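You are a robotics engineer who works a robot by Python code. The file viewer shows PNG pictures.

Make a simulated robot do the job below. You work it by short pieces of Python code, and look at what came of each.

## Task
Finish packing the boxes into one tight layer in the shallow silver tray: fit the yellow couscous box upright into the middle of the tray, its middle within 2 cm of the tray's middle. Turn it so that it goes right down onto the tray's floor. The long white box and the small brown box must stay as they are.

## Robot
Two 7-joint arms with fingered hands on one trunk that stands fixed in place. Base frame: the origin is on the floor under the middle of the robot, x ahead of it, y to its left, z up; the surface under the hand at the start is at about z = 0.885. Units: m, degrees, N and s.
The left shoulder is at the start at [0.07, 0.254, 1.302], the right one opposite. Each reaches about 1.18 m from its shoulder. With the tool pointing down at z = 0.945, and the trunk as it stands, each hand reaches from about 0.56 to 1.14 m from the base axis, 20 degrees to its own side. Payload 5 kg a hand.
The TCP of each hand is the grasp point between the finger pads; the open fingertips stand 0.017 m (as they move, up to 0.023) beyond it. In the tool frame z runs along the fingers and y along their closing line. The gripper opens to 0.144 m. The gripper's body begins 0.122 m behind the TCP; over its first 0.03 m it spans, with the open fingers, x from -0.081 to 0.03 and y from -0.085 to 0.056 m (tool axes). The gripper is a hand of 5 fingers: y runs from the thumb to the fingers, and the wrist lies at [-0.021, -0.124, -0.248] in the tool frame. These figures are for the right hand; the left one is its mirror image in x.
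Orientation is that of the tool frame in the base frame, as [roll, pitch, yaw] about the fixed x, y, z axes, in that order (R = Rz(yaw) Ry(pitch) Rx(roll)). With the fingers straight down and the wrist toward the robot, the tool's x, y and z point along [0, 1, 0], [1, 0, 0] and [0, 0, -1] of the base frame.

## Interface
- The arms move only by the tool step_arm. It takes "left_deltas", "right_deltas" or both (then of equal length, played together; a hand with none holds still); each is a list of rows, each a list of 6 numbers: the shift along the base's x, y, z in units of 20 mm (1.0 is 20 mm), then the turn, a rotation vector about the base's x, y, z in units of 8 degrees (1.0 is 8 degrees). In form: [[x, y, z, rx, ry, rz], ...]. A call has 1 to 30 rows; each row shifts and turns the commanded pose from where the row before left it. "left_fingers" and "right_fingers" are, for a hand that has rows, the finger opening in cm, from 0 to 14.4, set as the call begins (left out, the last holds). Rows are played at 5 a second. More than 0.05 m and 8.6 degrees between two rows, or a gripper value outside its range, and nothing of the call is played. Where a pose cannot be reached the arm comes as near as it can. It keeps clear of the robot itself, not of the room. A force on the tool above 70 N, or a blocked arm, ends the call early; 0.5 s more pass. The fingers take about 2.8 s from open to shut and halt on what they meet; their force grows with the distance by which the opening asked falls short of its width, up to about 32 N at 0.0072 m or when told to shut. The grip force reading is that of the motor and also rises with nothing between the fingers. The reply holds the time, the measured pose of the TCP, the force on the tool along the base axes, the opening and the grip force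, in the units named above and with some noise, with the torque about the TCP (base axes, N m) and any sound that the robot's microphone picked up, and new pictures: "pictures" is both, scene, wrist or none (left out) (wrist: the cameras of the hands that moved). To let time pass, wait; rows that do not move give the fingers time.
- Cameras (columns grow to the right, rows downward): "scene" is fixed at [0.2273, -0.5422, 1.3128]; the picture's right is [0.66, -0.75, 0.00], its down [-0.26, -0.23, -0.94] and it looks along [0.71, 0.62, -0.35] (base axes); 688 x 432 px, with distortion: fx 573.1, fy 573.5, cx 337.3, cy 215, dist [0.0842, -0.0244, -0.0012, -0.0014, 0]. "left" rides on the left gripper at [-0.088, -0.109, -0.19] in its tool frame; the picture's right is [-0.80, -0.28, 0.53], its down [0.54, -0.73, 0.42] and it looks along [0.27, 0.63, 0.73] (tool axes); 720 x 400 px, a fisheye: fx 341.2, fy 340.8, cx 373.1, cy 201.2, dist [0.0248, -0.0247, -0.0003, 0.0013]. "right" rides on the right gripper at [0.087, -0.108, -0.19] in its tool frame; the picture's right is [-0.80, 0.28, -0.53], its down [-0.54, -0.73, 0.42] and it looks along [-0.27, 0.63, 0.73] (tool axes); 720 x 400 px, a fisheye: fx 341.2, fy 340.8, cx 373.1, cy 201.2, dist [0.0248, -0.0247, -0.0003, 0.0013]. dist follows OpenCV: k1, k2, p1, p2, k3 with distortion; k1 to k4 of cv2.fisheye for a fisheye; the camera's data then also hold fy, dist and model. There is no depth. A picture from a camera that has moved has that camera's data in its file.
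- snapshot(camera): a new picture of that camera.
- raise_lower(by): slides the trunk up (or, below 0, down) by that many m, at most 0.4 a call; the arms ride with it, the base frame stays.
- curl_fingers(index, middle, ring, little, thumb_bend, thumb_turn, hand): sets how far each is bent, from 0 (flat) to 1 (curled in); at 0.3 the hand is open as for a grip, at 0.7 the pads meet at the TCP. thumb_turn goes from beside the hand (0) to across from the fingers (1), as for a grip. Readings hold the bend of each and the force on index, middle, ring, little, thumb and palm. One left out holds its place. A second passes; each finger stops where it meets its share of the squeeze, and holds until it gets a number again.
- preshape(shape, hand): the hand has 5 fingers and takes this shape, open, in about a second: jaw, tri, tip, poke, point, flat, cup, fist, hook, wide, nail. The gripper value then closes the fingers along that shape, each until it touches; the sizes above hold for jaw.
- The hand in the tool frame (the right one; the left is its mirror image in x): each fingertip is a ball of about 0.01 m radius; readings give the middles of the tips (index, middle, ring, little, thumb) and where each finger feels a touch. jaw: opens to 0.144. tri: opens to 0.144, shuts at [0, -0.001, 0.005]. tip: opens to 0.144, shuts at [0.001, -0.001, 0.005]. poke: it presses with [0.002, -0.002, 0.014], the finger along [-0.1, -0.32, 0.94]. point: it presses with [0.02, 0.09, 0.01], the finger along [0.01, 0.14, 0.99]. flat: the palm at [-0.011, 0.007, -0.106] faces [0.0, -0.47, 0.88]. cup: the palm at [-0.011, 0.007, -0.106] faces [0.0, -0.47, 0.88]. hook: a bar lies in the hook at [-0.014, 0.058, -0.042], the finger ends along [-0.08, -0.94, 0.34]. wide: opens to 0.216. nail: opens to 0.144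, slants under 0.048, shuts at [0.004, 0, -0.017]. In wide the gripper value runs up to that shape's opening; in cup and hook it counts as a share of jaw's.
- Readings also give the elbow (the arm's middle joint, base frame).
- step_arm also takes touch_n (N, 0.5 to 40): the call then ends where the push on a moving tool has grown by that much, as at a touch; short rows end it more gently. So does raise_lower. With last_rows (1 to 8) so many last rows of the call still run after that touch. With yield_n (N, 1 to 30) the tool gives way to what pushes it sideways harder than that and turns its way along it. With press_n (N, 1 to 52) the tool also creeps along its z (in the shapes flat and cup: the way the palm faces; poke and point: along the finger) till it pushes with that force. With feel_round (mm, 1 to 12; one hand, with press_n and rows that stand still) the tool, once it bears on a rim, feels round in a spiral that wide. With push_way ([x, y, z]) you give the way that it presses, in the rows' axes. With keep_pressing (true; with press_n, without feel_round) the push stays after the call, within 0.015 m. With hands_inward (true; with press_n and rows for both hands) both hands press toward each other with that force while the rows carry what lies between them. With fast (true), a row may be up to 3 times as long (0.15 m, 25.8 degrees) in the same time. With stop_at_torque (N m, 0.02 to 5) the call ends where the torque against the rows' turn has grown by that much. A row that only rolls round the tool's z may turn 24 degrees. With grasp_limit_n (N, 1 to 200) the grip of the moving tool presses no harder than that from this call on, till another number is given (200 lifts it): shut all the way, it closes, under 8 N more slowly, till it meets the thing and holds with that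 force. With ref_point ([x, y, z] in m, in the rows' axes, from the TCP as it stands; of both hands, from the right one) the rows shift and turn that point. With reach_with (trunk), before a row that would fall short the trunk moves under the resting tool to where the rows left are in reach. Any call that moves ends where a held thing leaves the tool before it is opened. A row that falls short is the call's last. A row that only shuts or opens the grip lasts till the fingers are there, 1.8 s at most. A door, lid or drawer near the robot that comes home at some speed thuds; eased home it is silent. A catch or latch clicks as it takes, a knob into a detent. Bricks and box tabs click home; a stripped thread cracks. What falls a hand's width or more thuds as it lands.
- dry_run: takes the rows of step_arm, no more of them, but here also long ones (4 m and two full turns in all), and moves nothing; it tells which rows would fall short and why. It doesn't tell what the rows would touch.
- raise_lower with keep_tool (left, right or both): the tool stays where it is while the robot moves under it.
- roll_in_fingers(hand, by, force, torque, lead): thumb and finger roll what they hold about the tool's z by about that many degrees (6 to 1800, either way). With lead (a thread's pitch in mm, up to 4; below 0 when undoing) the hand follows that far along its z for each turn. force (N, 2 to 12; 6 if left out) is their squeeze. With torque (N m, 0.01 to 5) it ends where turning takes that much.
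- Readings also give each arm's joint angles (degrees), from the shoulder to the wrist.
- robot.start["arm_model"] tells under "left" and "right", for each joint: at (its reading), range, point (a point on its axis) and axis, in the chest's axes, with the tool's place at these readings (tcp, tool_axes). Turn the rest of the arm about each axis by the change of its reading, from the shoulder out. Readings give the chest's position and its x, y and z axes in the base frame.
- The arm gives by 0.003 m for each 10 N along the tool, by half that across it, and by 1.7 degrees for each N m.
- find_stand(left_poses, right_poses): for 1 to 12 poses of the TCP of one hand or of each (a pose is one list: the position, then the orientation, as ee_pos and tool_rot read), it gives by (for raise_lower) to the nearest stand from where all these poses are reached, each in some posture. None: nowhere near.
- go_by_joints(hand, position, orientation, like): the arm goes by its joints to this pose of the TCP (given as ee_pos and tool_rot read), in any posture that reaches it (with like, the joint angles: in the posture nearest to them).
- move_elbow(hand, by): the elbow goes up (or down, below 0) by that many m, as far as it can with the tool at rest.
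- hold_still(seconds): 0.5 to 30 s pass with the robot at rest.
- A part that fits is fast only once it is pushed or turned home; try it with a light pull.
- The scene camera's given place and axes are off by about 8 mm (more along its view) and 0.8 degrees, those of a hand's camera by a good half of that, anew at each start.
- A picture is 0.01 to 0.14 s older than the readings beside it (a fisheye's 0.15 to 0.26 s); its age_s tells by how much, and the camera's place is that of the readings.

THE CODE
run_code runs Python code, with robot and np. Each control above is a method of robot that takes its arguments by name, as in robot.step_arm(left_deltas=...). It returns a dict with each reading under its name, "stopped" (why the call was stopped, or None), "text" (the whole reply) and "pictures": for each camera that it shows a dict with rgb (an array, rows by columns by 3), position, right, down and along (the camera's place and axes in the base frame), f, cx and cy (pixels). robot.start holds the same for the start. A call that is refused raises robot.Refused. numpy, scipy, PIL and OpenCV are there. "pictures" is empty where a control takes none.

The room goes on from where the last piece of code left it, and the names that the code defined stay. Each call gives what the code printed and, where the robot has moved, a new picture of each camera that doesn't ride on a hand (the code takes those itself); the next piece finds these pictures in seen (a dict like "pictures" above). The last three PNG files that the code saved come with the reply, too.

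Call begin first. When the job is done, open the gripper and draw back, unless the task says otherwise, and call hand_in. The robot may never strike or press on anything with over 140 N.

Request:
begin()

```text
The code runs in /workdir/runs/start0.
clock: 0.0
left_ee_pos: [0.7095, 0.2047, 1.1238]
left_tool_rot: [-179.9, 0.0, 89.9]
left_force: [0.3, 0.4, 0.9]
left_ft_torque: [0.01, 0.01, 0.0]
left_width: 0.1436
left_finger_force: 0.2
left_shape: jaw
left_bend: [0.3, 0.3, 0.3, 0.3, 0.3, 0.97]
left_finger forces: [0.0, 0.0, 0.1, 0.0, 0.0, 0.0]
left_fingertips: [[-0.009, 0.0811, 0.005], [0.0156, 0.0825, 0.0058], [0.039, 0.0831, -0.0003], [0.0614, 0.0804, -0.0262], [0.0, -0.0833, 0.003]]
left_joint angles: [62.7, 43.4, -45.9, 119.8, 49.1, -101.4, 54.1]
left_elbow: [0.3953, 0.5557, 1.1596]
right_ee_pos: [0.7379, -0.3678, 1.1435]
right_tool_rot: [-179.9, 0.0, 90.0]
right_force: [0.1, 1.2, 0.1]
right_ft_torque: [-0.03, 0.0, 0.0]
right_width: 0.1438
right_finger_force: 0.0
right_shape: jaw
right_bend: [0.3, 0.3, 0.3, 0.3, 0.3, 0.97]
right_finger forces: [0.1, 0.1, 0.0, 0.0, 0.0, 0.1]
right_fingertips: [[0.009, 0.0802, 0.0055], [-0.0167, 0.0813, 0.0057], [-0.0388, 0.083, 0.0], [-0.0609, 0.0808, -0.0264], [-0.0004, -0.0823, 0.0034]]
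right_joint angles: [50.8, 48.7, -23.6, 112.3, 50.7, -99.8, 32.6]
right_elbow: [0.3369, -0.5965, 1.1246]
trunk travel left (down, up): [-0.4, 0.54]
chest position: [0.0075, -0.0005, 1.3018]
chest axes: [[1.0, -0.0002, -0.0056], [0.0002, 1.0, 0.0005], [0.0056, -0.0005, 1.0]]
at 0 s; pictures: scene
```

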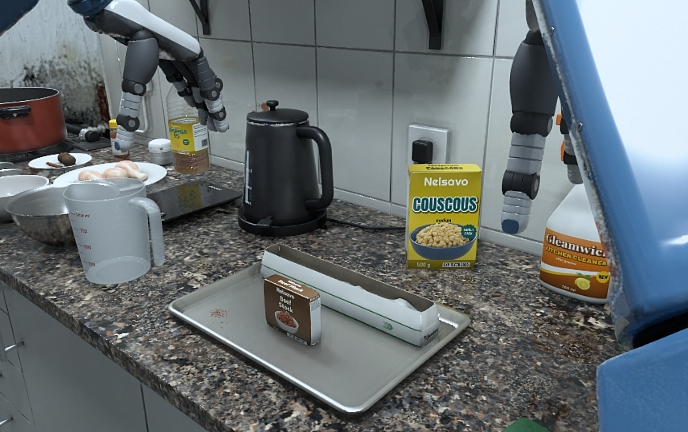

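```python
from PIL import Image
import cv2
print(robot.start.keys())
print(robot.start['arm_model'])
pics={}
for c in ['scene','left','right']:
    r=robot.snapshot(camera=c)
    p=r['pictures'][c]
    pics[c]=p
    print(c,{k:v for k,v in p.items() if k!='rgb'})
    im=Image.fromarray(p['rgb']); im=im.resize((im.width*2,im.height*2),Image.LANCZOS); im.save(f'{c}.png')
```

```text
dict_keys(['stopped', 'text', 'clock', 'left_ee_pos', 'left_tool_rot', 'left_force', 'left_ft_torque', 'left_width', 'left_finger_force', 'left_shape', 'left_bend', 'left_finger forces', 'left_fingertips', 'left_joint angles', 'left_elbow', 'right_ee_pos', 'right_tool_rot', 'right_force', 'right_ft_torque', 'right_width', 'right_finger_force', 'right_shape', 'right_bend', 'right_finger forces', 'right_fingertips', 'right_joint angles', 'right_elbow', 'trunk travel left (down, up)', 'chest position', 'chest axes', 'pictures', 'arm_model'])
{'left': {'at': [62.7, 43.44, -45.87, 119.78, 49.08, -101.45, 54.08], 'range': [[-66.0, 170.0], [-23.0, 147.0], [-147.0, 147.0], [2.0, 144.0], [-164.0, 164.0], [-115.0, 115.0], [-172.0, 172.0]], 'point': [[0.0627, 0.1724, 0.0007], [0.0627, 0.2544, 0.0007], [0.1535, 0.3509, -0.0456], [0.3921, 0.5578, -0.1397], [0.4713, 0.46, -0.0726], [0.5695, 0.2269, 0.0767], [0.6031, 0.2269, 0.0331]], 'axis': [[0.0, -1.0, 0.0005], [0.4537, 0.0005, 0.8912], [-0.647, -0.6875, 0.3297], [0.1011, -0.506, -0.8566], [-0.3346, 0.7936, -0.5082], [-0.6418, -0.5868, -0.4937], [-0.6099, 0.0003, 0.7925]], 'slides': [False, False, False, False, False, False, False], 'tcp': [0.6964, 0.2055, -0.1702], 'tool_axes': [[0.0, 1.0, -0.0004], [0.9999, 0.0, 0.0101], [0.0101, -0.0004, -0.9999]]}, 'right': {'at': [50.78, 48.7, -23.65, 112.32, 50.71, -99.85, 32.56], 'range': [[-66.0, 170.0], [-23.0, 147.0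], [-147.0, 147.0], [2.0, 144.0], [-164.0, 164.0], [-115.0, 115.0], [-172.0, 172.0]], 'point': [[0.0627, -0.171, 0.0009], [0.0627, -0.253, 0.0009], [0.1348, -0.3585, -0.0572], [0.3315, -0.5954, -0.1745], [0.4356, -0.5429, -0.0922], [0.5984, -0.3871, 0.0962], [0.6319, -0.3871, 0.0527]], 'axis': [[0.0, -1.0, 0.0005], [-0.628, -0.0004, -0.7782], [0.5137, -0.7514, -0.4141], [-0.2837, -0.6043, 0.7446], [0.5539, 0.5306, 0.6416], [0.4262, -0.8427, 0.3289], [0.61, -0.0008, -0.7924]], 'slides': [False, False, False, False, False, False, False], 'tcp': [0.7252, -0.366, -0.1507], 'tool_axes': [[0.0003, 1.0, -0.0008], [0.9999, -0.0003, 0.0102], [0.0102, -0.0008, -0.9999]]}}
scene {'position': array([ 0.2273, -0.5422,  1.3128]), 'right': array([ 0.6587, -0.7524,  0.    ]), 'down': array([-0.2611, -0.2286, -0.9379]), 'along': array([ 0.7056,  0.6178, -0.347 ]), 'f': 573.1, 'cx': 337.3, 'cy': 215.0, 'fy': 573.5, 'dist': array([ 0.0842, -0.0244, -0.0012, -0.0014,  0.    ]), 'model': 'radial', 'age_s': 0.111}
left {'position': array([0.5998, 0.116 , 1.3129]), 'right': array([-0.2838, -0.797 , -0.5332]), 'down': array([-0.7269,  0.5415, -0.4223]), 'along': array([ 0.6252,  0.2677, -0.7331]), 'f': 341.2, 'cx': 373.1, 'cy': 201.2, 'fy': 340.8, 'dist': array([ 0.0248, -0.0247, -0.0003,  0.0013]), 'model': 'fisheye', 'age_s': 0.223}
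right {'position': array([ 0.6301, -0.2811,  1.3314]), 'right': array([ 0.2834, -0.7968,  0.5337]), 'down': array([-0.7264, -0.5417, -0.4229]), 'along': array([ 0.6261, -0.2678, -0.7323]), 'f': 341.2, 'cx': 373.1, 'cy': 201.2, 'fy': 340.8, 'dist': array([ 0.0248, -0.0247, -0.0003,  0.0013]), 'model': 'fisheye', 'age_s': 0.179}
at 0 s; pictures: scene.png, left.png, right.png
```

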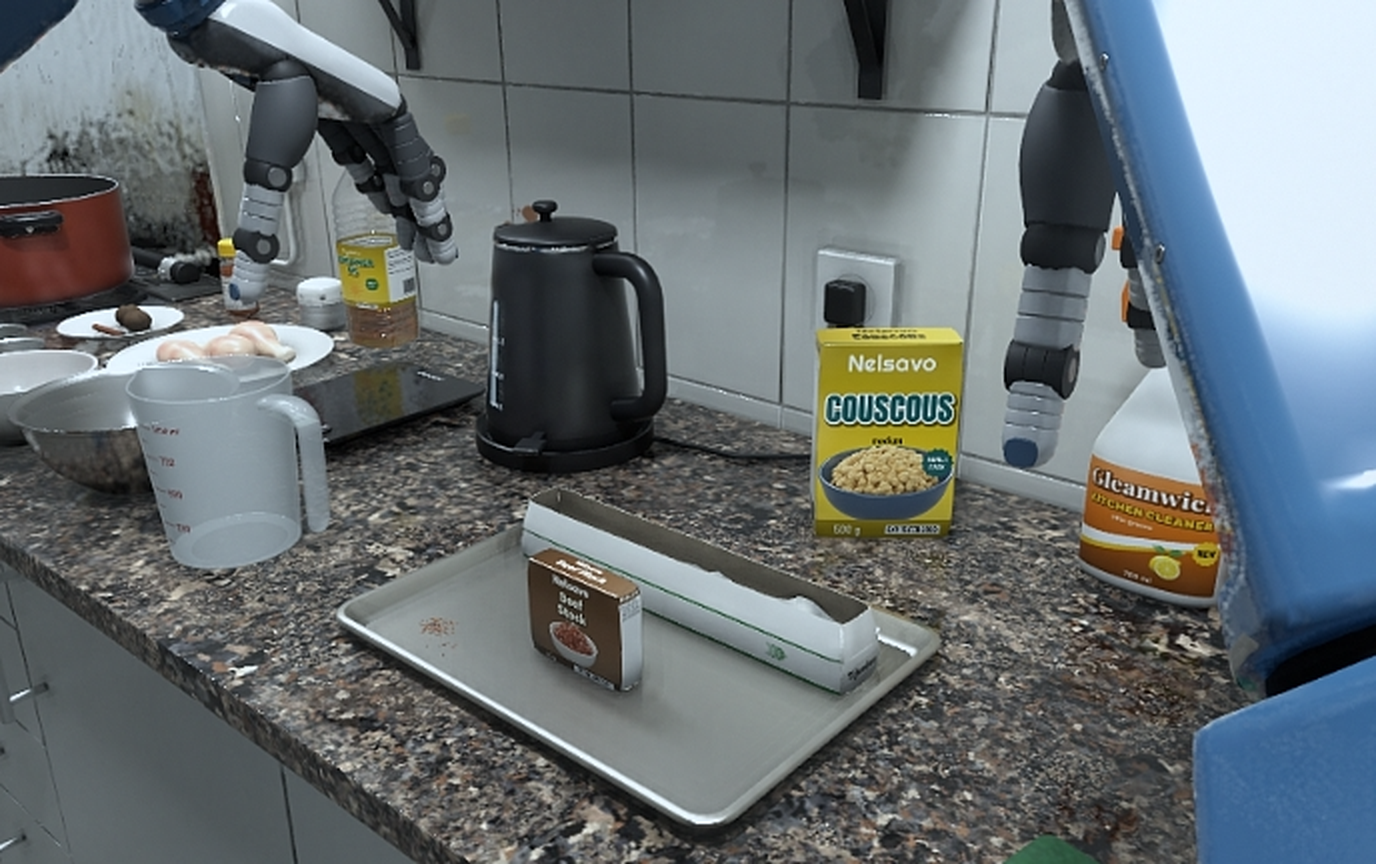

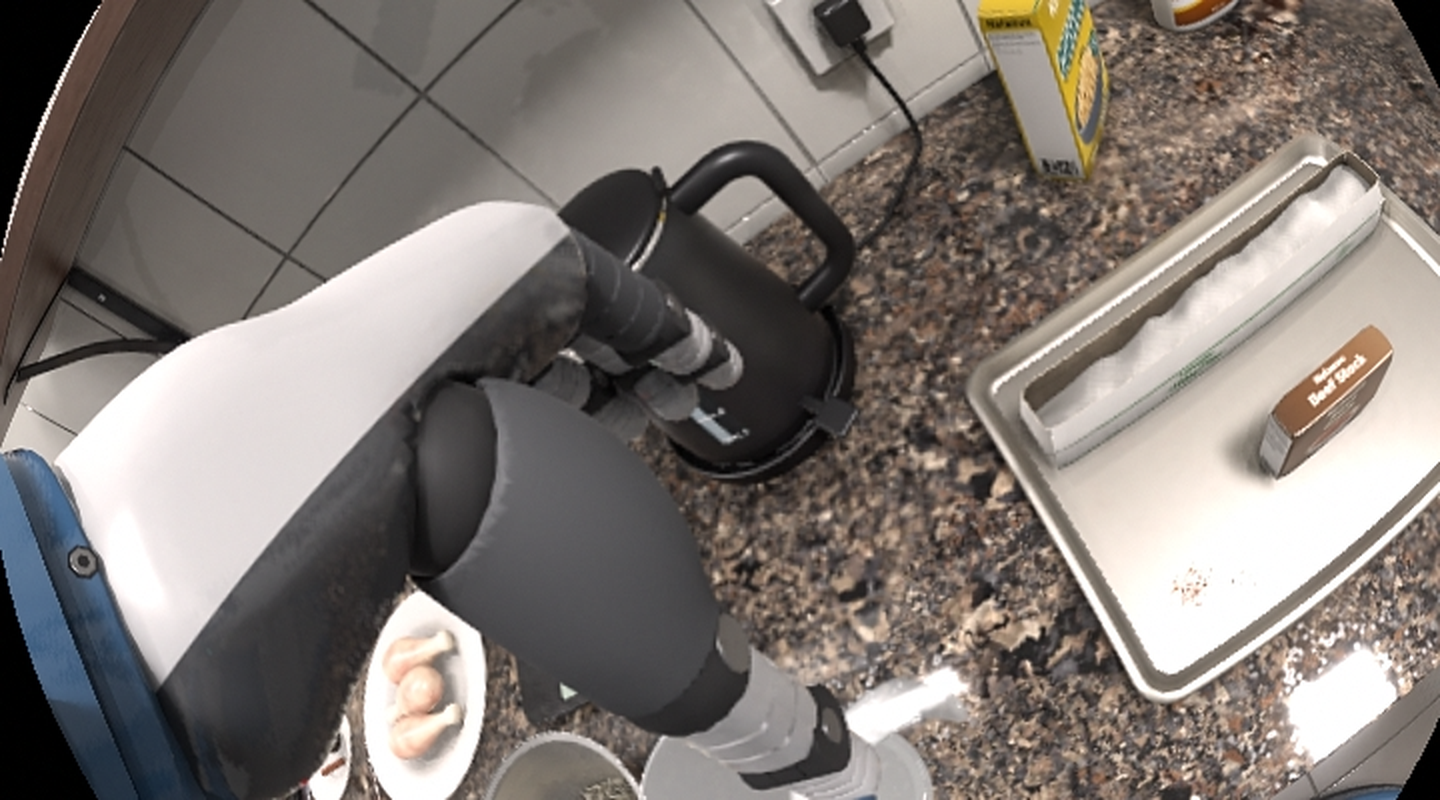

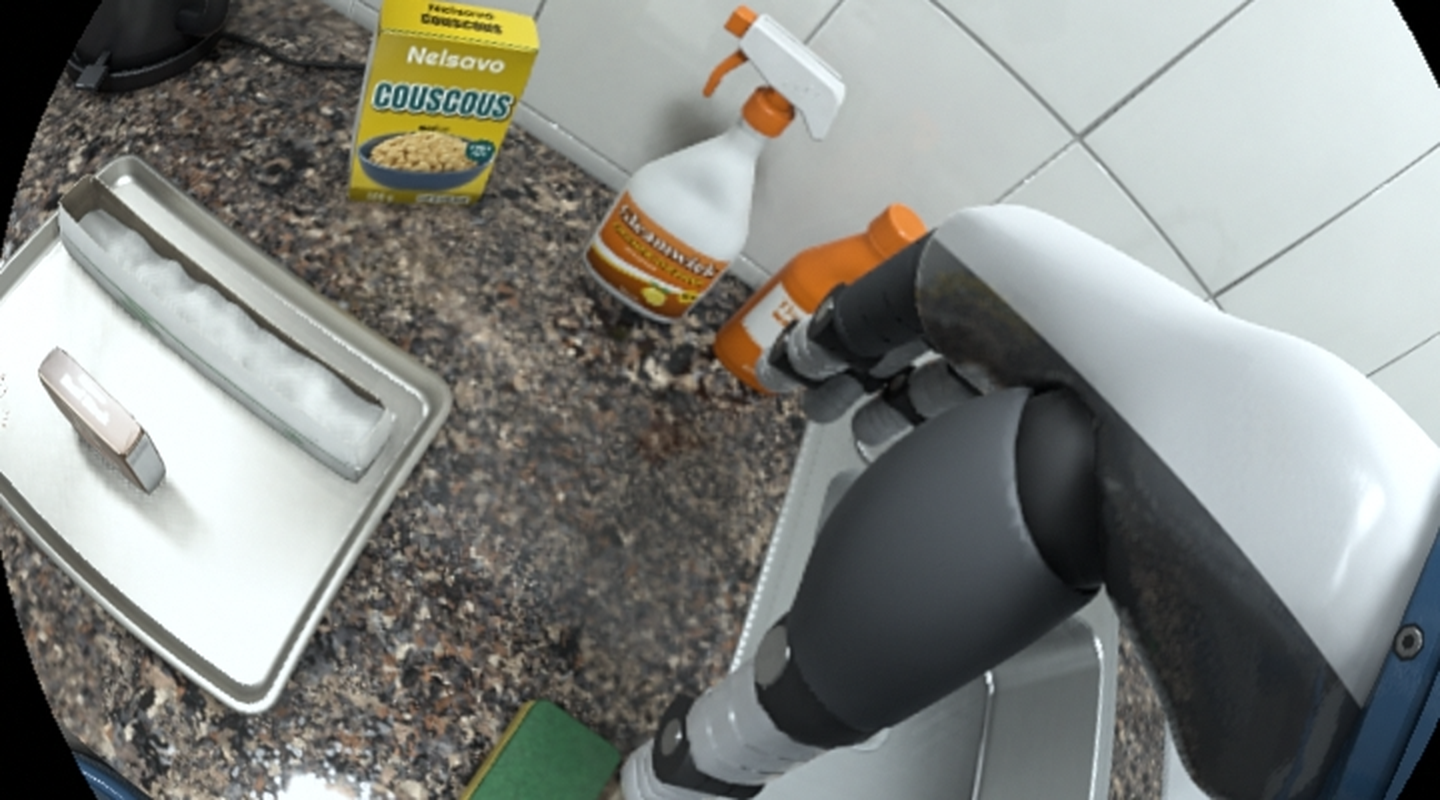

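```python
from scipy.spatial.transform import Rotation as Rot
from PIL import ImageDraw
def KK(p): return np.array([[p['f'],0,p['cx']],[0,p['fy'],p['cy']],[0,0,1.]])
def RR(p): return np.array([p['right'],p['down'],p['along']],float).T
def ray(p,uv):
    a=np.array(uv,float).reshape(-1,1,2)
    if p['model']=='fisheye': n=cv2.fisheye.undistortPoints(a,KK(p),np.array(p['dist'],float).reshape(4,1))
    else: n=cv2.undistortPoints(a,KK(p),np.array(p['dist'],float))
    d=RR(p)@np.array([n[0,0,0],n[0,0,1],1.]); return d/np.linalg.norm(d)
def onz(p,uv,z):
    d=ray(p,uv); o=np.array(p['position']); return o+d*(z-o[2])/d[2]
def proj(p,X):
    X=np.array(X,float).reshape(-1,3); c=(X-np.array(p['position']))@RR(p)
    if p['model']=='fisheye':
        r=np.hypot(c[:,0],c[:,1]); th=np.arctan2(r,c[:,2]); k=p['dist']
        td=th*(1+k[0]*th**2+k[1]*th**4+k[2]*th**6+k[3]*th**8)
        return np.c_[p['cx']+p['f']*td*c[:,0]/r,p['cy']+p['fy']*td*c[:,1]/r]
    uv,_=cv2.projectPoints(c.reshape(-1,1,3),np.zeros(3),np.zeros(3),KK(p),np.array(p['dist'],float))
    return uv.reshape(-1,2)
def tri(obs):
    A=np.zeros((3,3));b=np.zeros(3)
    for p,uv in obs:
        d=ray(p,uv);M=np.eye(3)-np.outer(d,d);A+=M;b+=M@np.array(p['position'])
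    X=np.linalg.solve(A,b)
    return X,[np.round(proj(p,X)[0]-np.array(uv),1) for p,uv in obs]
def crop(p,box,s,name,grid=20,pts=None,lines=None):
    x0,y0,x1,y1=box
    im=Image.fromarray(p['rgb']).crop(box).resize((int((x1-x0)*s),int((y1-y0)*s)),Image.BICUBIC)
    d=ImageDraw.Draw(im)
    f=lambda u,v:((u-x0+.5)*s,(v-y0+.5)*s)
    if grid:
        for x in range((x0//grid+1)*grid,x1,grid):
            d.line([f(x,y0),(f(x,y0)[0],12)],fill=(255,0,0)); d.text((f(x,y0)[0]+2,0),str(x),fill=(255,0,0))
            for y in range((y0//grid+1)*grid,y1,grid):
                a,b=f(x,y); d.line([(a-2,b),(a+2,b)],fill=(255,0,255)); d.line([(a,b-2),(a,b+2)],fill=(255,0,255))
        for y in range((y0//grid+1)*grid,y1,grid):
            d.text((0,f(x0,y)[1]-5),str(y),fill=(255,0,0))
    if pts is not None:
        for u,v in pts:
            a,b=f(u,v); d.ellipse([a-3,b-3,a+3,b+3],outline=(0,255,0))
    if lines is not None:
        for L in lines:
            d.line([f(u,v) for u,v in L],fill=(255,0,0))
    im.save(name); return im
np.set_printoptions(precision=4,suppress=True)
crop(pics['scene'],(150,150,500,430),4,'a.png')
crop(pics['left'],(470,0,720,360),4,'b.png')
crop(pics['right'],(0,0,290,370),4,'c.png')
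```

```text
at 0 s; pictures: a.png, b.png, c.png
```

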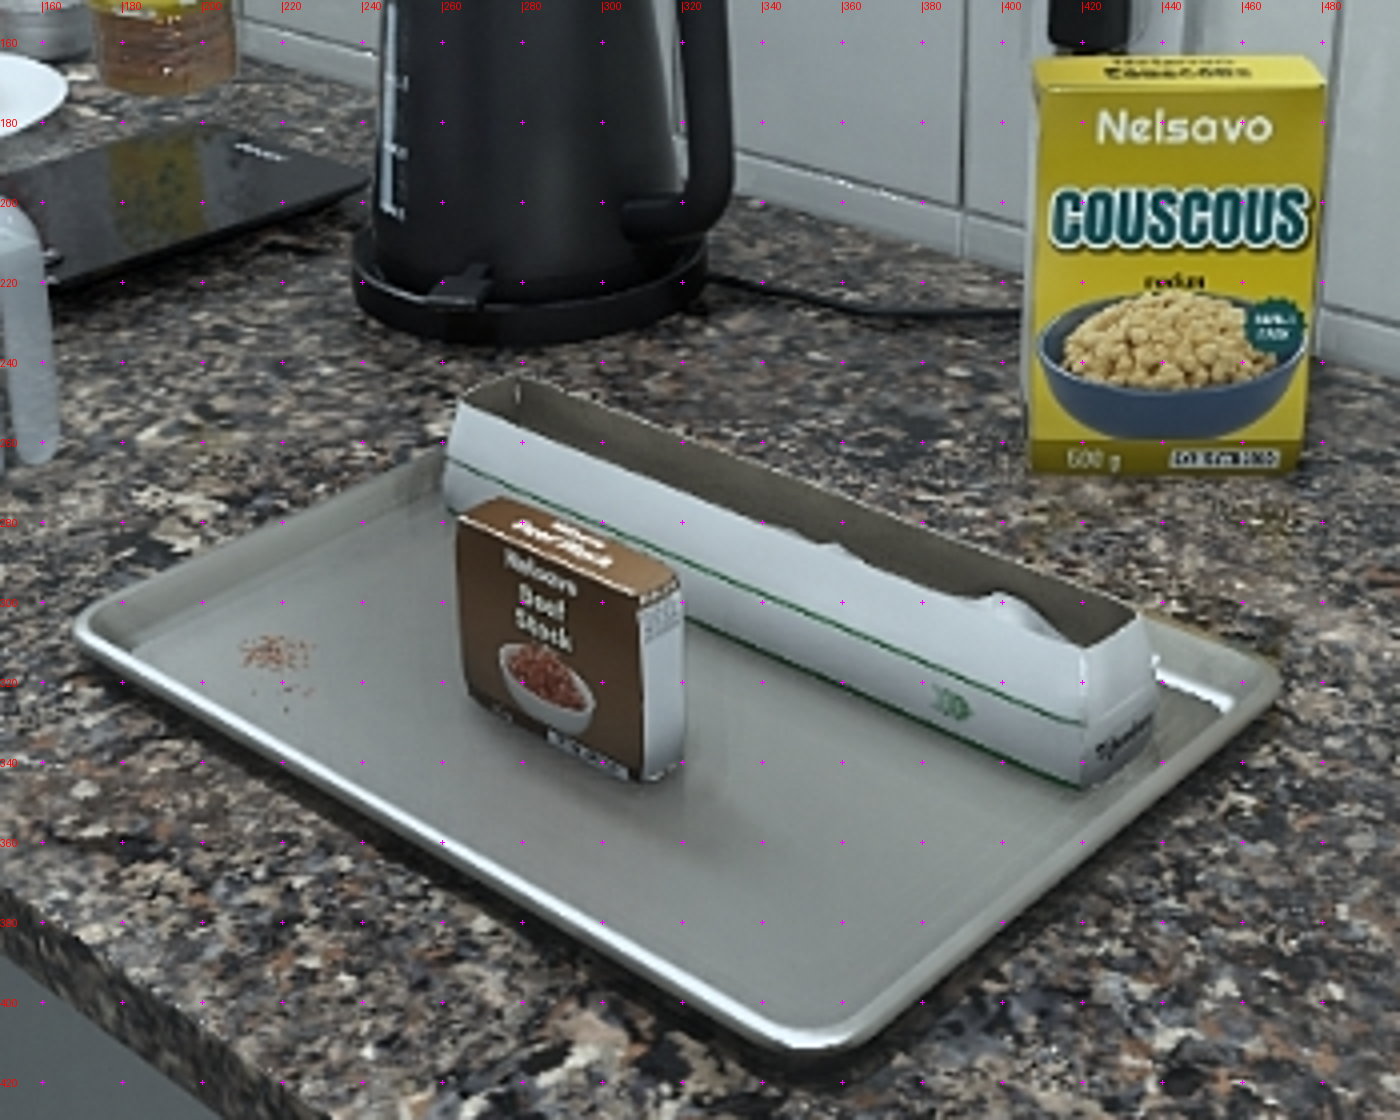

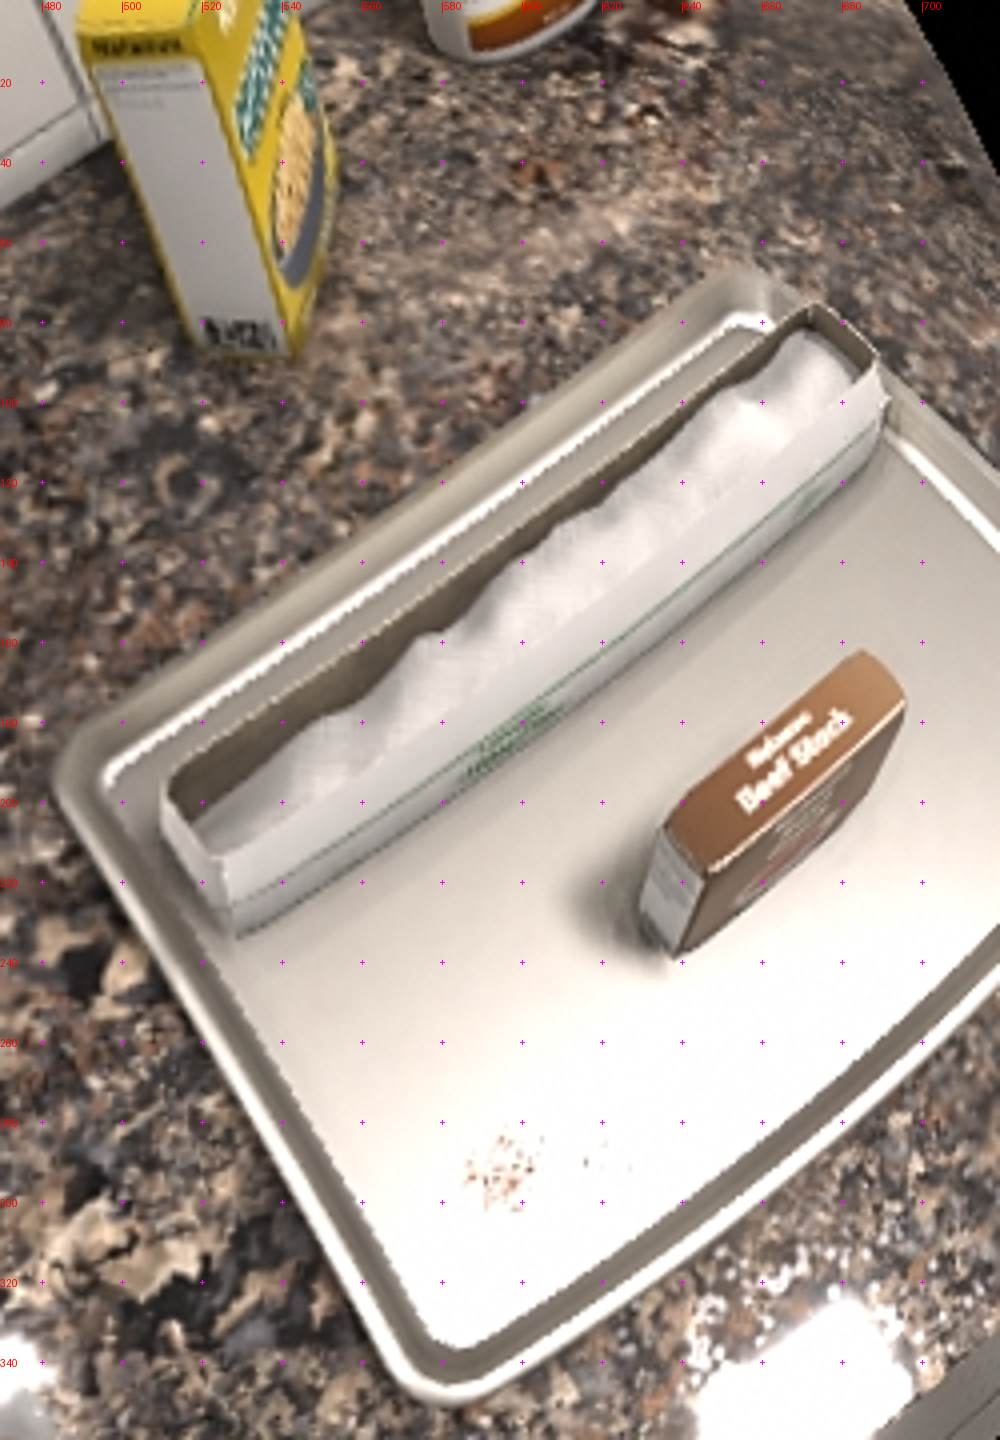

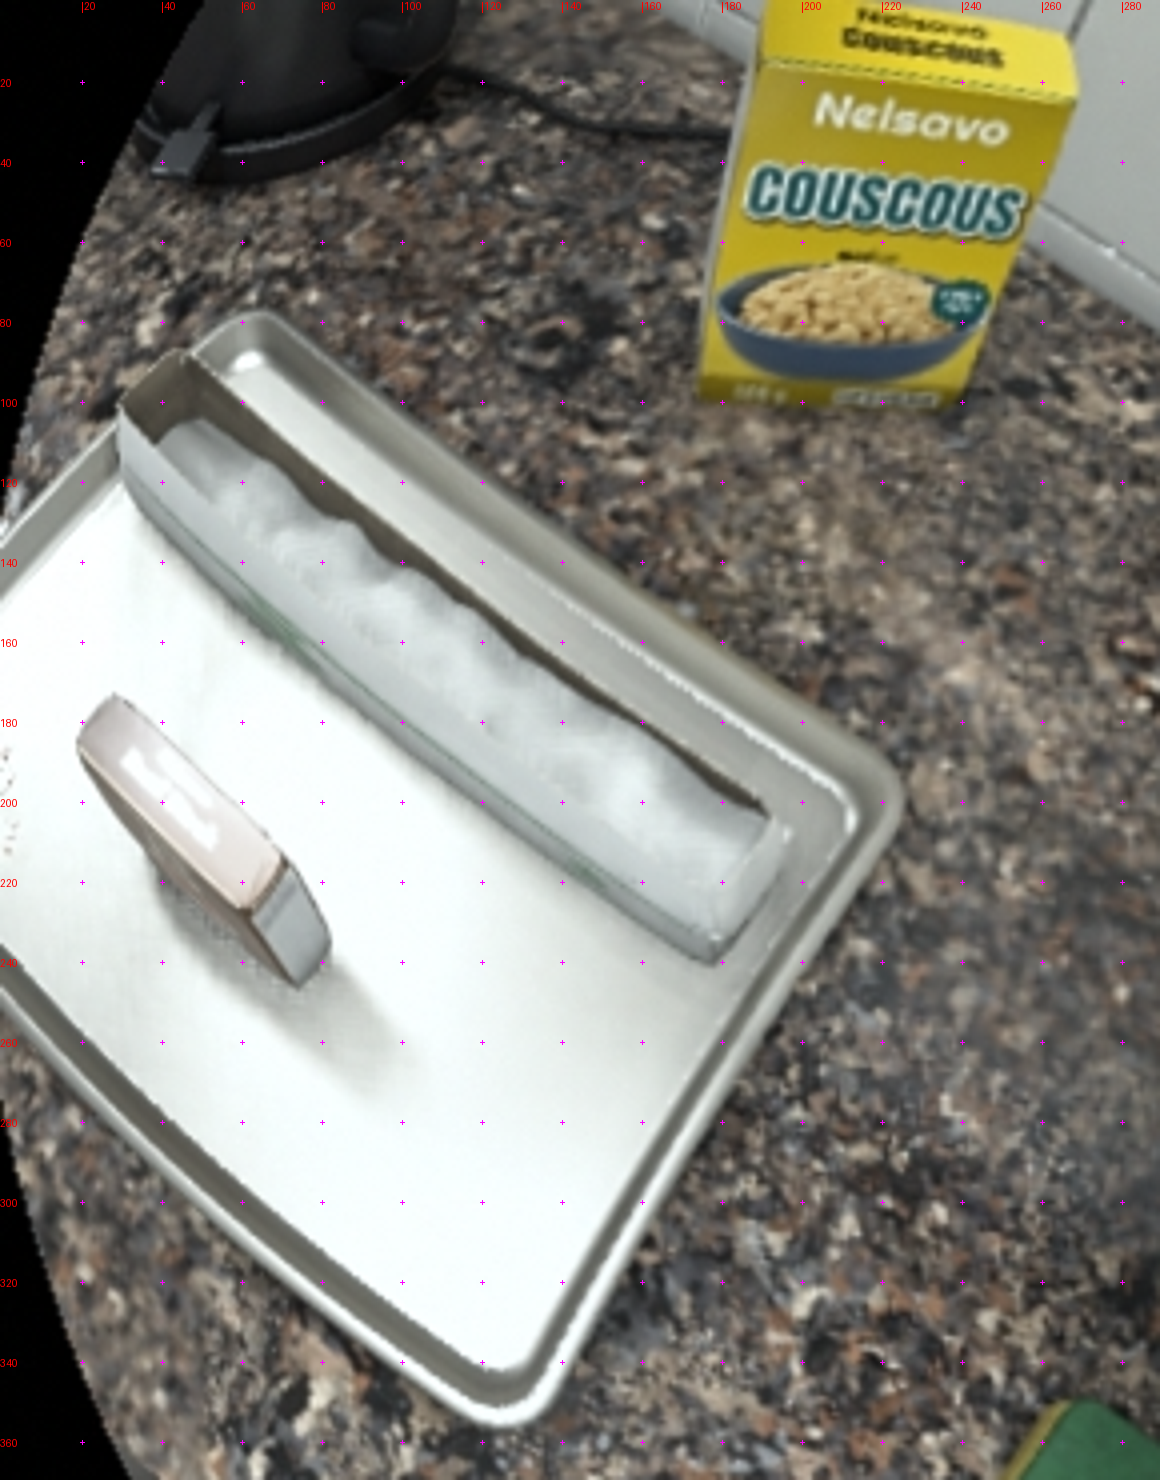

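```python
S,L,R_=pics['scene'],pics['left'],pics['right']
def cs(x,y): return (150+x/4-.5,150+y/4-.5)
def cl(x,y): return (470+x/4-.5,y/4-.5)
def cr(x,y): return (x/4-.5,y/4-.5)
P={
'cous_FBL':[(S,cs(1031,471)),(L,cl(297,358)),(R_,cr(699,398))],
'cous_FBR':[(S,cs(1299,471)),(R_,cr(958,411))],
'cous_FTL':[(S,cs(1041,92)),(L,cl(188,28)),(R_,cr(759,60))],
'cous_FTR':[(S,cs(1325,84)),(R_,cr(1077,100))],
'cous_BTR':[(S,cs(1306,56)),(R_,cr(1067,37))],
'cous_BTL':[(S,cs(1034,61)),(L,cl(78,35))],
'white_FTL':[(S,cs(460,402)),(L,cl(223,857)),(R_,cr(121,404))],
'white_BTL':[(S,cs(518,375)),(L,cl(165,781)),(R_,cr(186,352))],
'white_FTR':[(S,cs(1086,648)),(L,cl(878,356))],
'white_BTR':[(S,cs(1141,612)),(L,cl(817,303)),(R_,cr(770,812))],
'white_FBR':[(S,cs(1082,789)),(R_,cr(712,966))],
'brown_FTL':[(S,cs(459,517)),(L,cl(709,872)),(R_,cr(78,748))],
'brown_BTL':[(S,cs(499,496)),(L,cl(665,821)),(R_,cr(116,694))],
'brown_FTR':[(S,cs(640,603)),(L,cl(905,698)),(R_,cr(248,908))],
'brown_BTR':[(S,cs(680,577)),(L,cl(865,650)),(R_,cr(284,859))],
'brown_FBR':[(S,cs(642,782)),(R_,cr(298,988))],
'brown_FBL':[(S,cs(469,696)),(L,cl(675,958))],
'spot':[(S,cs(275,653)),(L,cl(503,1170))],
}
for k,o in P.items(): print(k,*tri(o))
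def topview(p,z,x0,x1,y0,y1,res=0.0005):
    xs=np.arange(x1,x0,-res); ys=np.arange(y1,y0,-res)
    XX,YY=np.meshgrid(xs,ys,indexing='ij')
    uv=proj(p,np.c_[XX.ravel(),YY.ravel(),np.full(XX.size,z)]).astype(np.float32)
    im=cv2.remap(p['rgb'],uv[:,0].reshape(XX.shape),uv[:,1].reshape(XX.shape),cv2.INTER_CUBIC)
    im=Image.fromarray(im); d=ImageDraw.Draw(im)
    for x in np.arange(np.ceil(x0/.05)*.05,x1,.05):
        d.text((0,(x1-x)/res),f'{x:.2f}',fill=(255,0,0))
        for y in np.arange(np.ceil(y0/.05)*.05,y1,.05):
            a,b=(y1-y)/res,(x1-x)/res; d.line([(a-4,b),(a+4,b)],fill=(255,0,255)); d.line([(a,b-4),(a,b+4)],fill=(255,0,255))
    for y in np.arange(np.ceil(y0/.05)*.05,y1,.05): d.text(((y1-y)/res,0),f'{y:.2f}',fill=(255,0,0))
    return im
for n,p in zip('abc',(S,L,R_)): topview(p,0.90,0.5,1.1,-0.4,0.2).save(n+'.png')
```

```text
cous_FBL [ 0.9451 -0.0669  0.9016] [array([0.2, 2.3]), array([ 1., -1.]), array([-1. , -2.6])]
cous_FBR [ 0.9982 -0.1591  0.9161] [array([ 0.6, -0.1]), array([-0.6, -0. ])]
cous_FTL [ 0.9454 -0.0634  1.0626] [array([0.3, 2.2]), array([ 0.6, -1.1]), array([-0.8, -2.4])]
cous_FTR [ 0.9941 -0.1564  1.0762] [array([ 0.1, -0.1]), array([-0.2, -0. ])]
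cous_BTR [ 1.0196 -0.1345  1.0779] [array([ 0.1, -0. ]), array([-0.2, -0. ])]
cous_BTL [ 0.9745 -0.0373  1.0652] [array([-1. ,  1.6]), array([-0.7, -2.1])]
white_FTL [0.768  0.0818 0.9492] [array([-0. ,  1.7]), array([ 0.6, -1.3]), array([-0.9, -1.7])]
white_BTL [0.7999 0.0823 0.9484] [array([0.2, 2.7]), array([ 1. , -1.8]), array([-1.5, -2.8])]
white_FTR [ 0.7689 -0.2055  0.9512] [array([-0.6,  0.6]), array([-0.1, -0.8])]
white_BTR [ 0.7981 -0.208   0.9508] [array([-0.1,  1.8]), array([ 0.7, -1. ]), array([-0.9, -1.9])]
white_FBR [ 0.759  -0.2152  0.9102] [array([0.9, 0.1]), array([-0.9, -0. ])]
brown_FTL [ 0.6758 -0.0224  0.9682] [array([0.4, 2.5]), array([ 1.7, -0.8]), array([-1.4, -3.4])]
brown_BTL [ 0.6947 -0.0211  0.9684] [array([0.4, 2.5]), array([ 1.2, -1.4]), array([-1.6, -2.8])]
brown_FTR [ 0.6769 -0.1038  0.9669] [array([0.4, 1.4]), array([ 0.9, -0.4]), array([-1. , -1.9])]
brown_BTR [ 0.6944 -0.1039  0.9682] [array([0.2, 1.9]), array([ 1.2, -0.7]), array([-1. , -2.6])]
brown_FBR [ 0.6741 -0.1071  0.9074] [array([1. , 0.3]), array([-1. , -0.2])]
brown_FBL [ 0.6768 -0.0207  0.9032] [array([-0.4,  0.2]), array([-0. , -0.5])]
spot [0.656  0.0577 0.8995] [array([-0.4,  0.1]), array([ 0. , -0.4])]
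at 0 s; pictures: a.png, b.png, c.png
```

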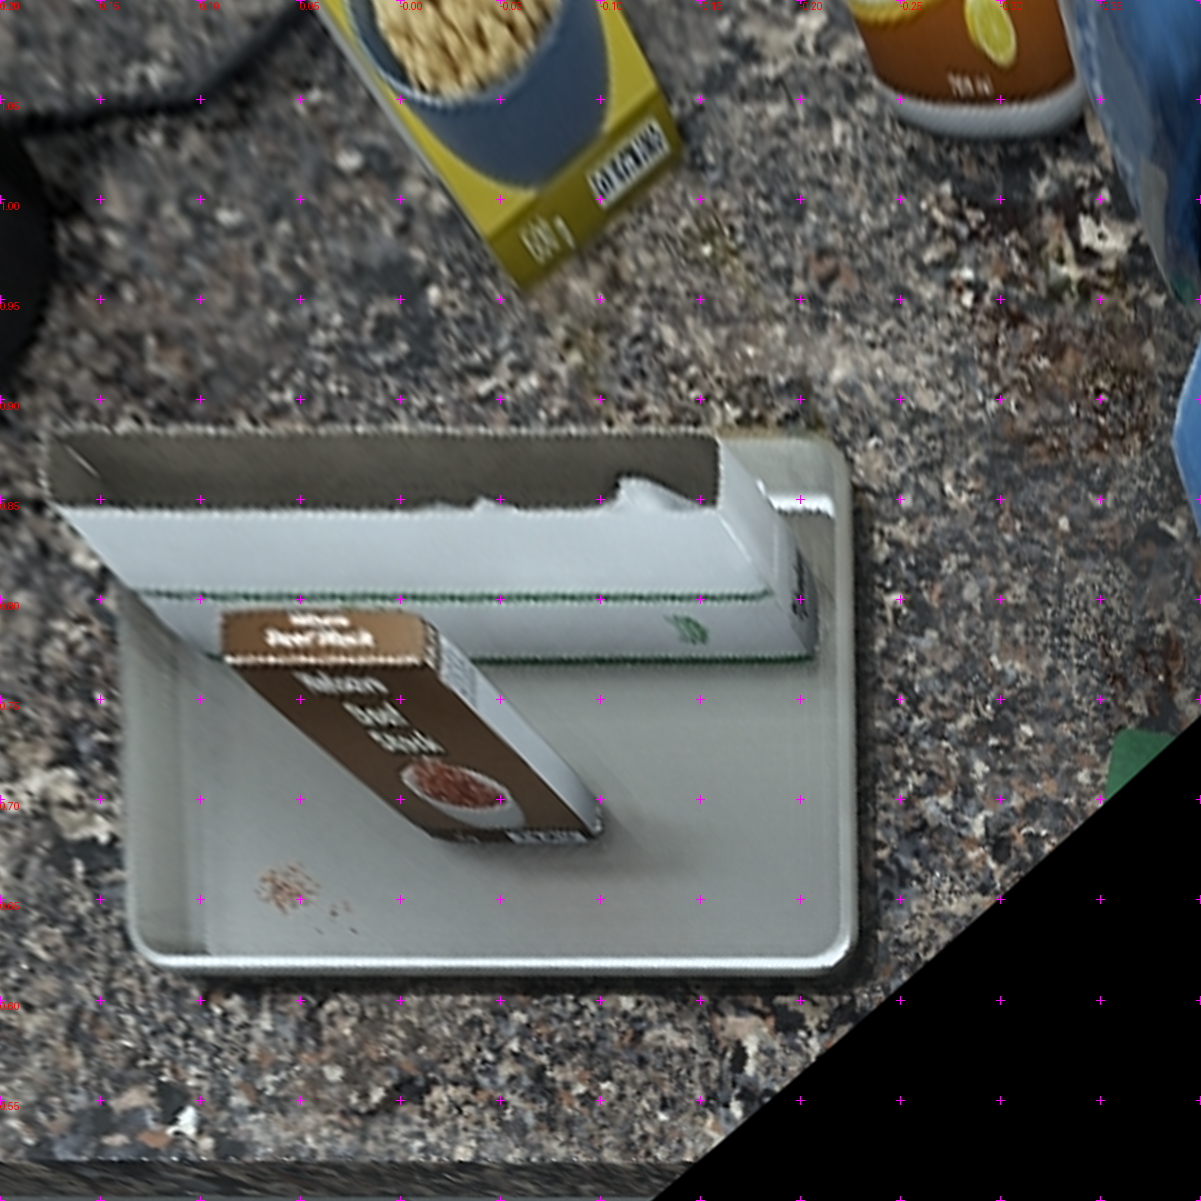

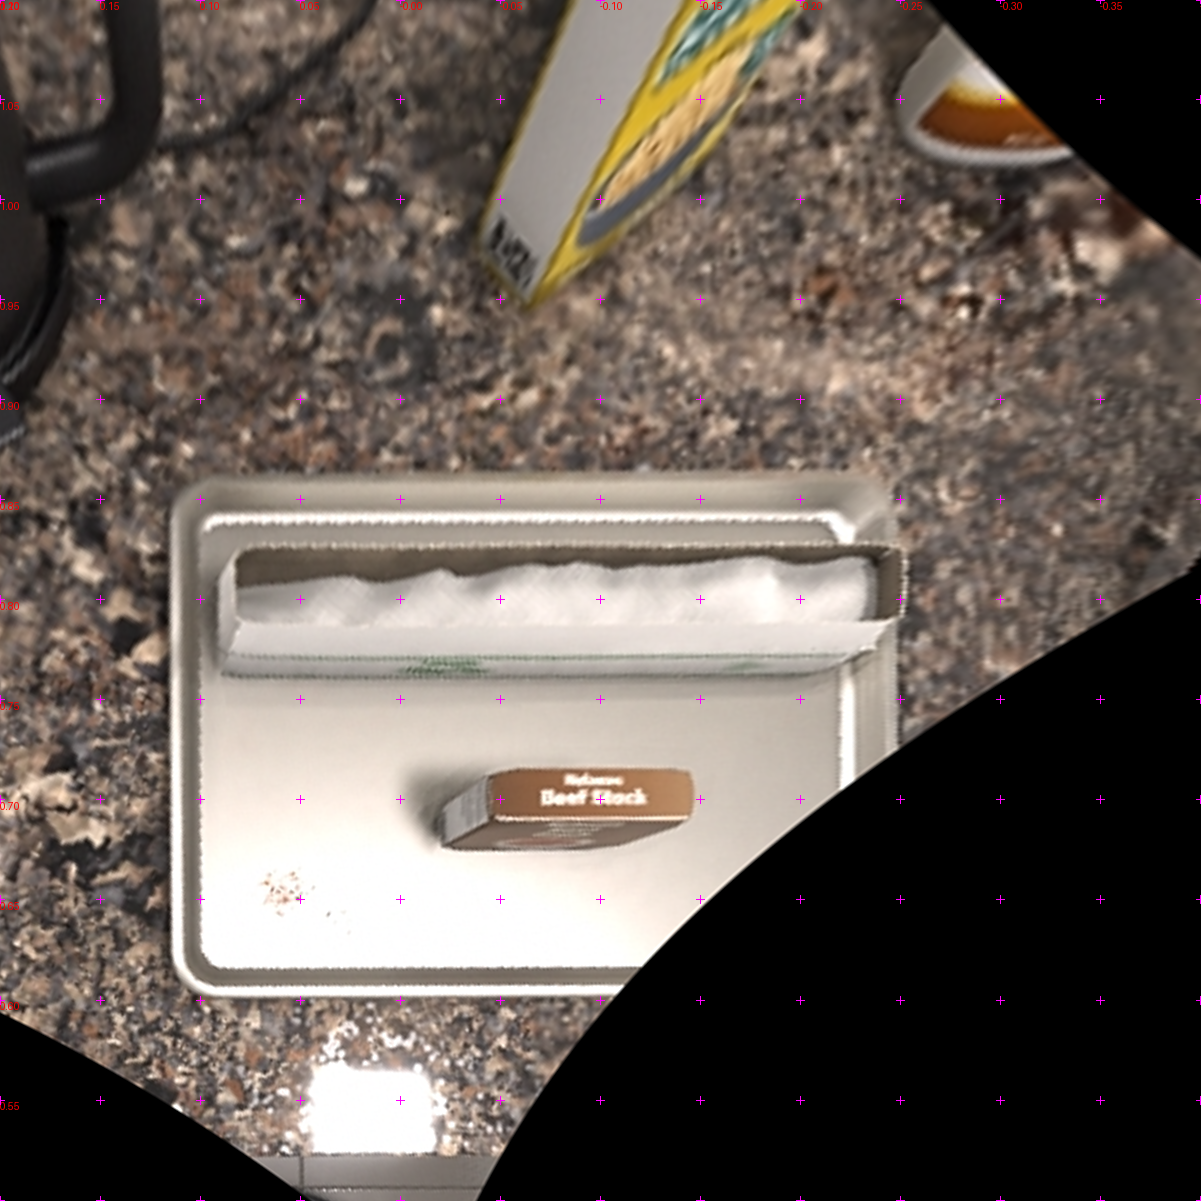

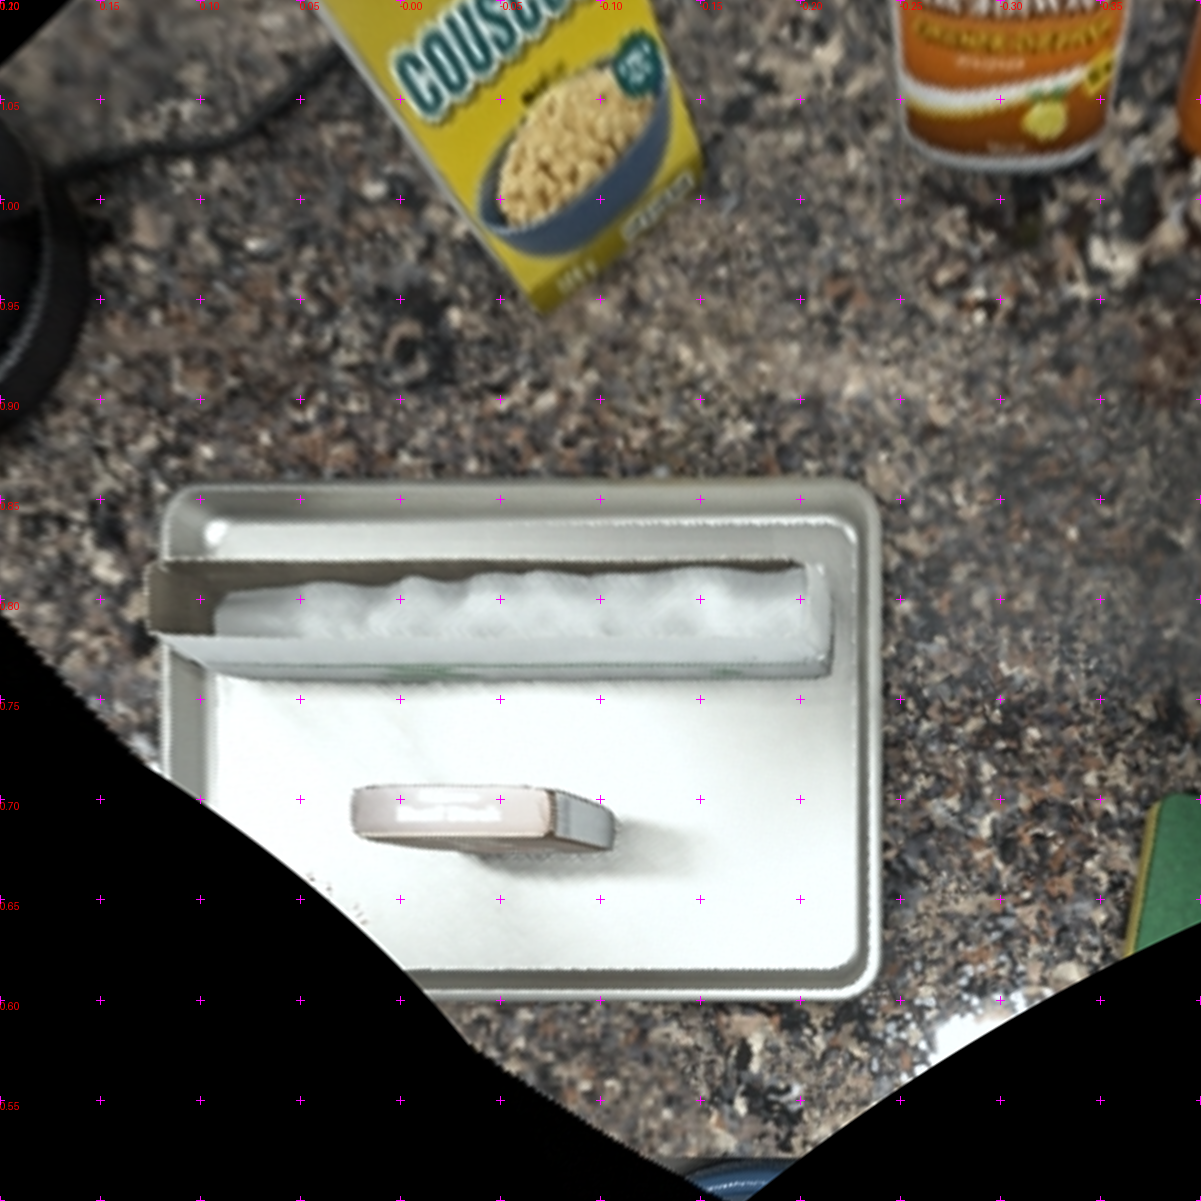

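```python
h=lambda x,y:(x/2-.5,y/2-.5)
print('wall base scene',onz(S,h(700,412),0.9),onz(S,h(1000,497),0.9))
print('wall base left',onz(L,h(850,180),0.9),onz(L,h(960,100),0.9))
print('wall base right',onz(R_,h(560,160),0.9),onz(R_,h(750,295),0.9))
def onx(p,uv,x):
    d=ray(p,uv); o=np.array(p['position']); return o+d*(x-o[0])/d[0]
print('plug',tri([(S,h(845,300)),(L,h(845,18))]))
for x in (1.12,1.14):
    print('bracket bottoms',onx(S,h(870,97),x),onx(S,h(413,68),x), onx(L,h(180,345),x), onx(L,h(75,275),x))
    print('shelf at wall',onx(L,h(130,148),x),onx(L,h(215,20),x))
print('spray',tri([(S,h(1150,565)),(R_,h(653,296))]))
crop(L,(0,0,300,300),4,'a.png')
topview(R_,0.9,0.8,1.25,-0.45,0.15).save('b.png')
```

```text
wall base scene [1.1289 0.212  0.9   ] [ 1.1297 -0.1375  0.9   ]
wall base left [1.1088 0.0899 0.9   ] [ 1.115 -0.043  0.9  ]
wall base right [ 1.1166 -0.1788  0.9   ] [ 1.1145 -0.4011  0.9   ]
plug (array([1.0968, 0.0174, 1.0562]), [array([-1.6,  2.8]), array([-1.3, -3.2])])
bracket bottoms [1.12   0.0156 1.2362] [1.12   0.6593 1.2369] [1.12   0.6666 1.2594] [1.12   0.66   1.3986]
shelf at wall [1.12   0.4996 1.3991] [1.12   0.362  1.3915]
bracket bottoms [1.14   0.0281 1.2345] [1.14   0.6862 1.2352] [1.14   0.6877 1.2573] [1.14   0.6809 1.4019]
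shelf at wall [1.14   0.5144 1.4024] [1.14   0.3715 1.3945]
spray (array([ 0.9932, -0.315 ,  0.946 ]), [array([ 2.3, -0.9]), array([-2.1,  0.3])])
at 0 s; pictures: a.png, b.png
```

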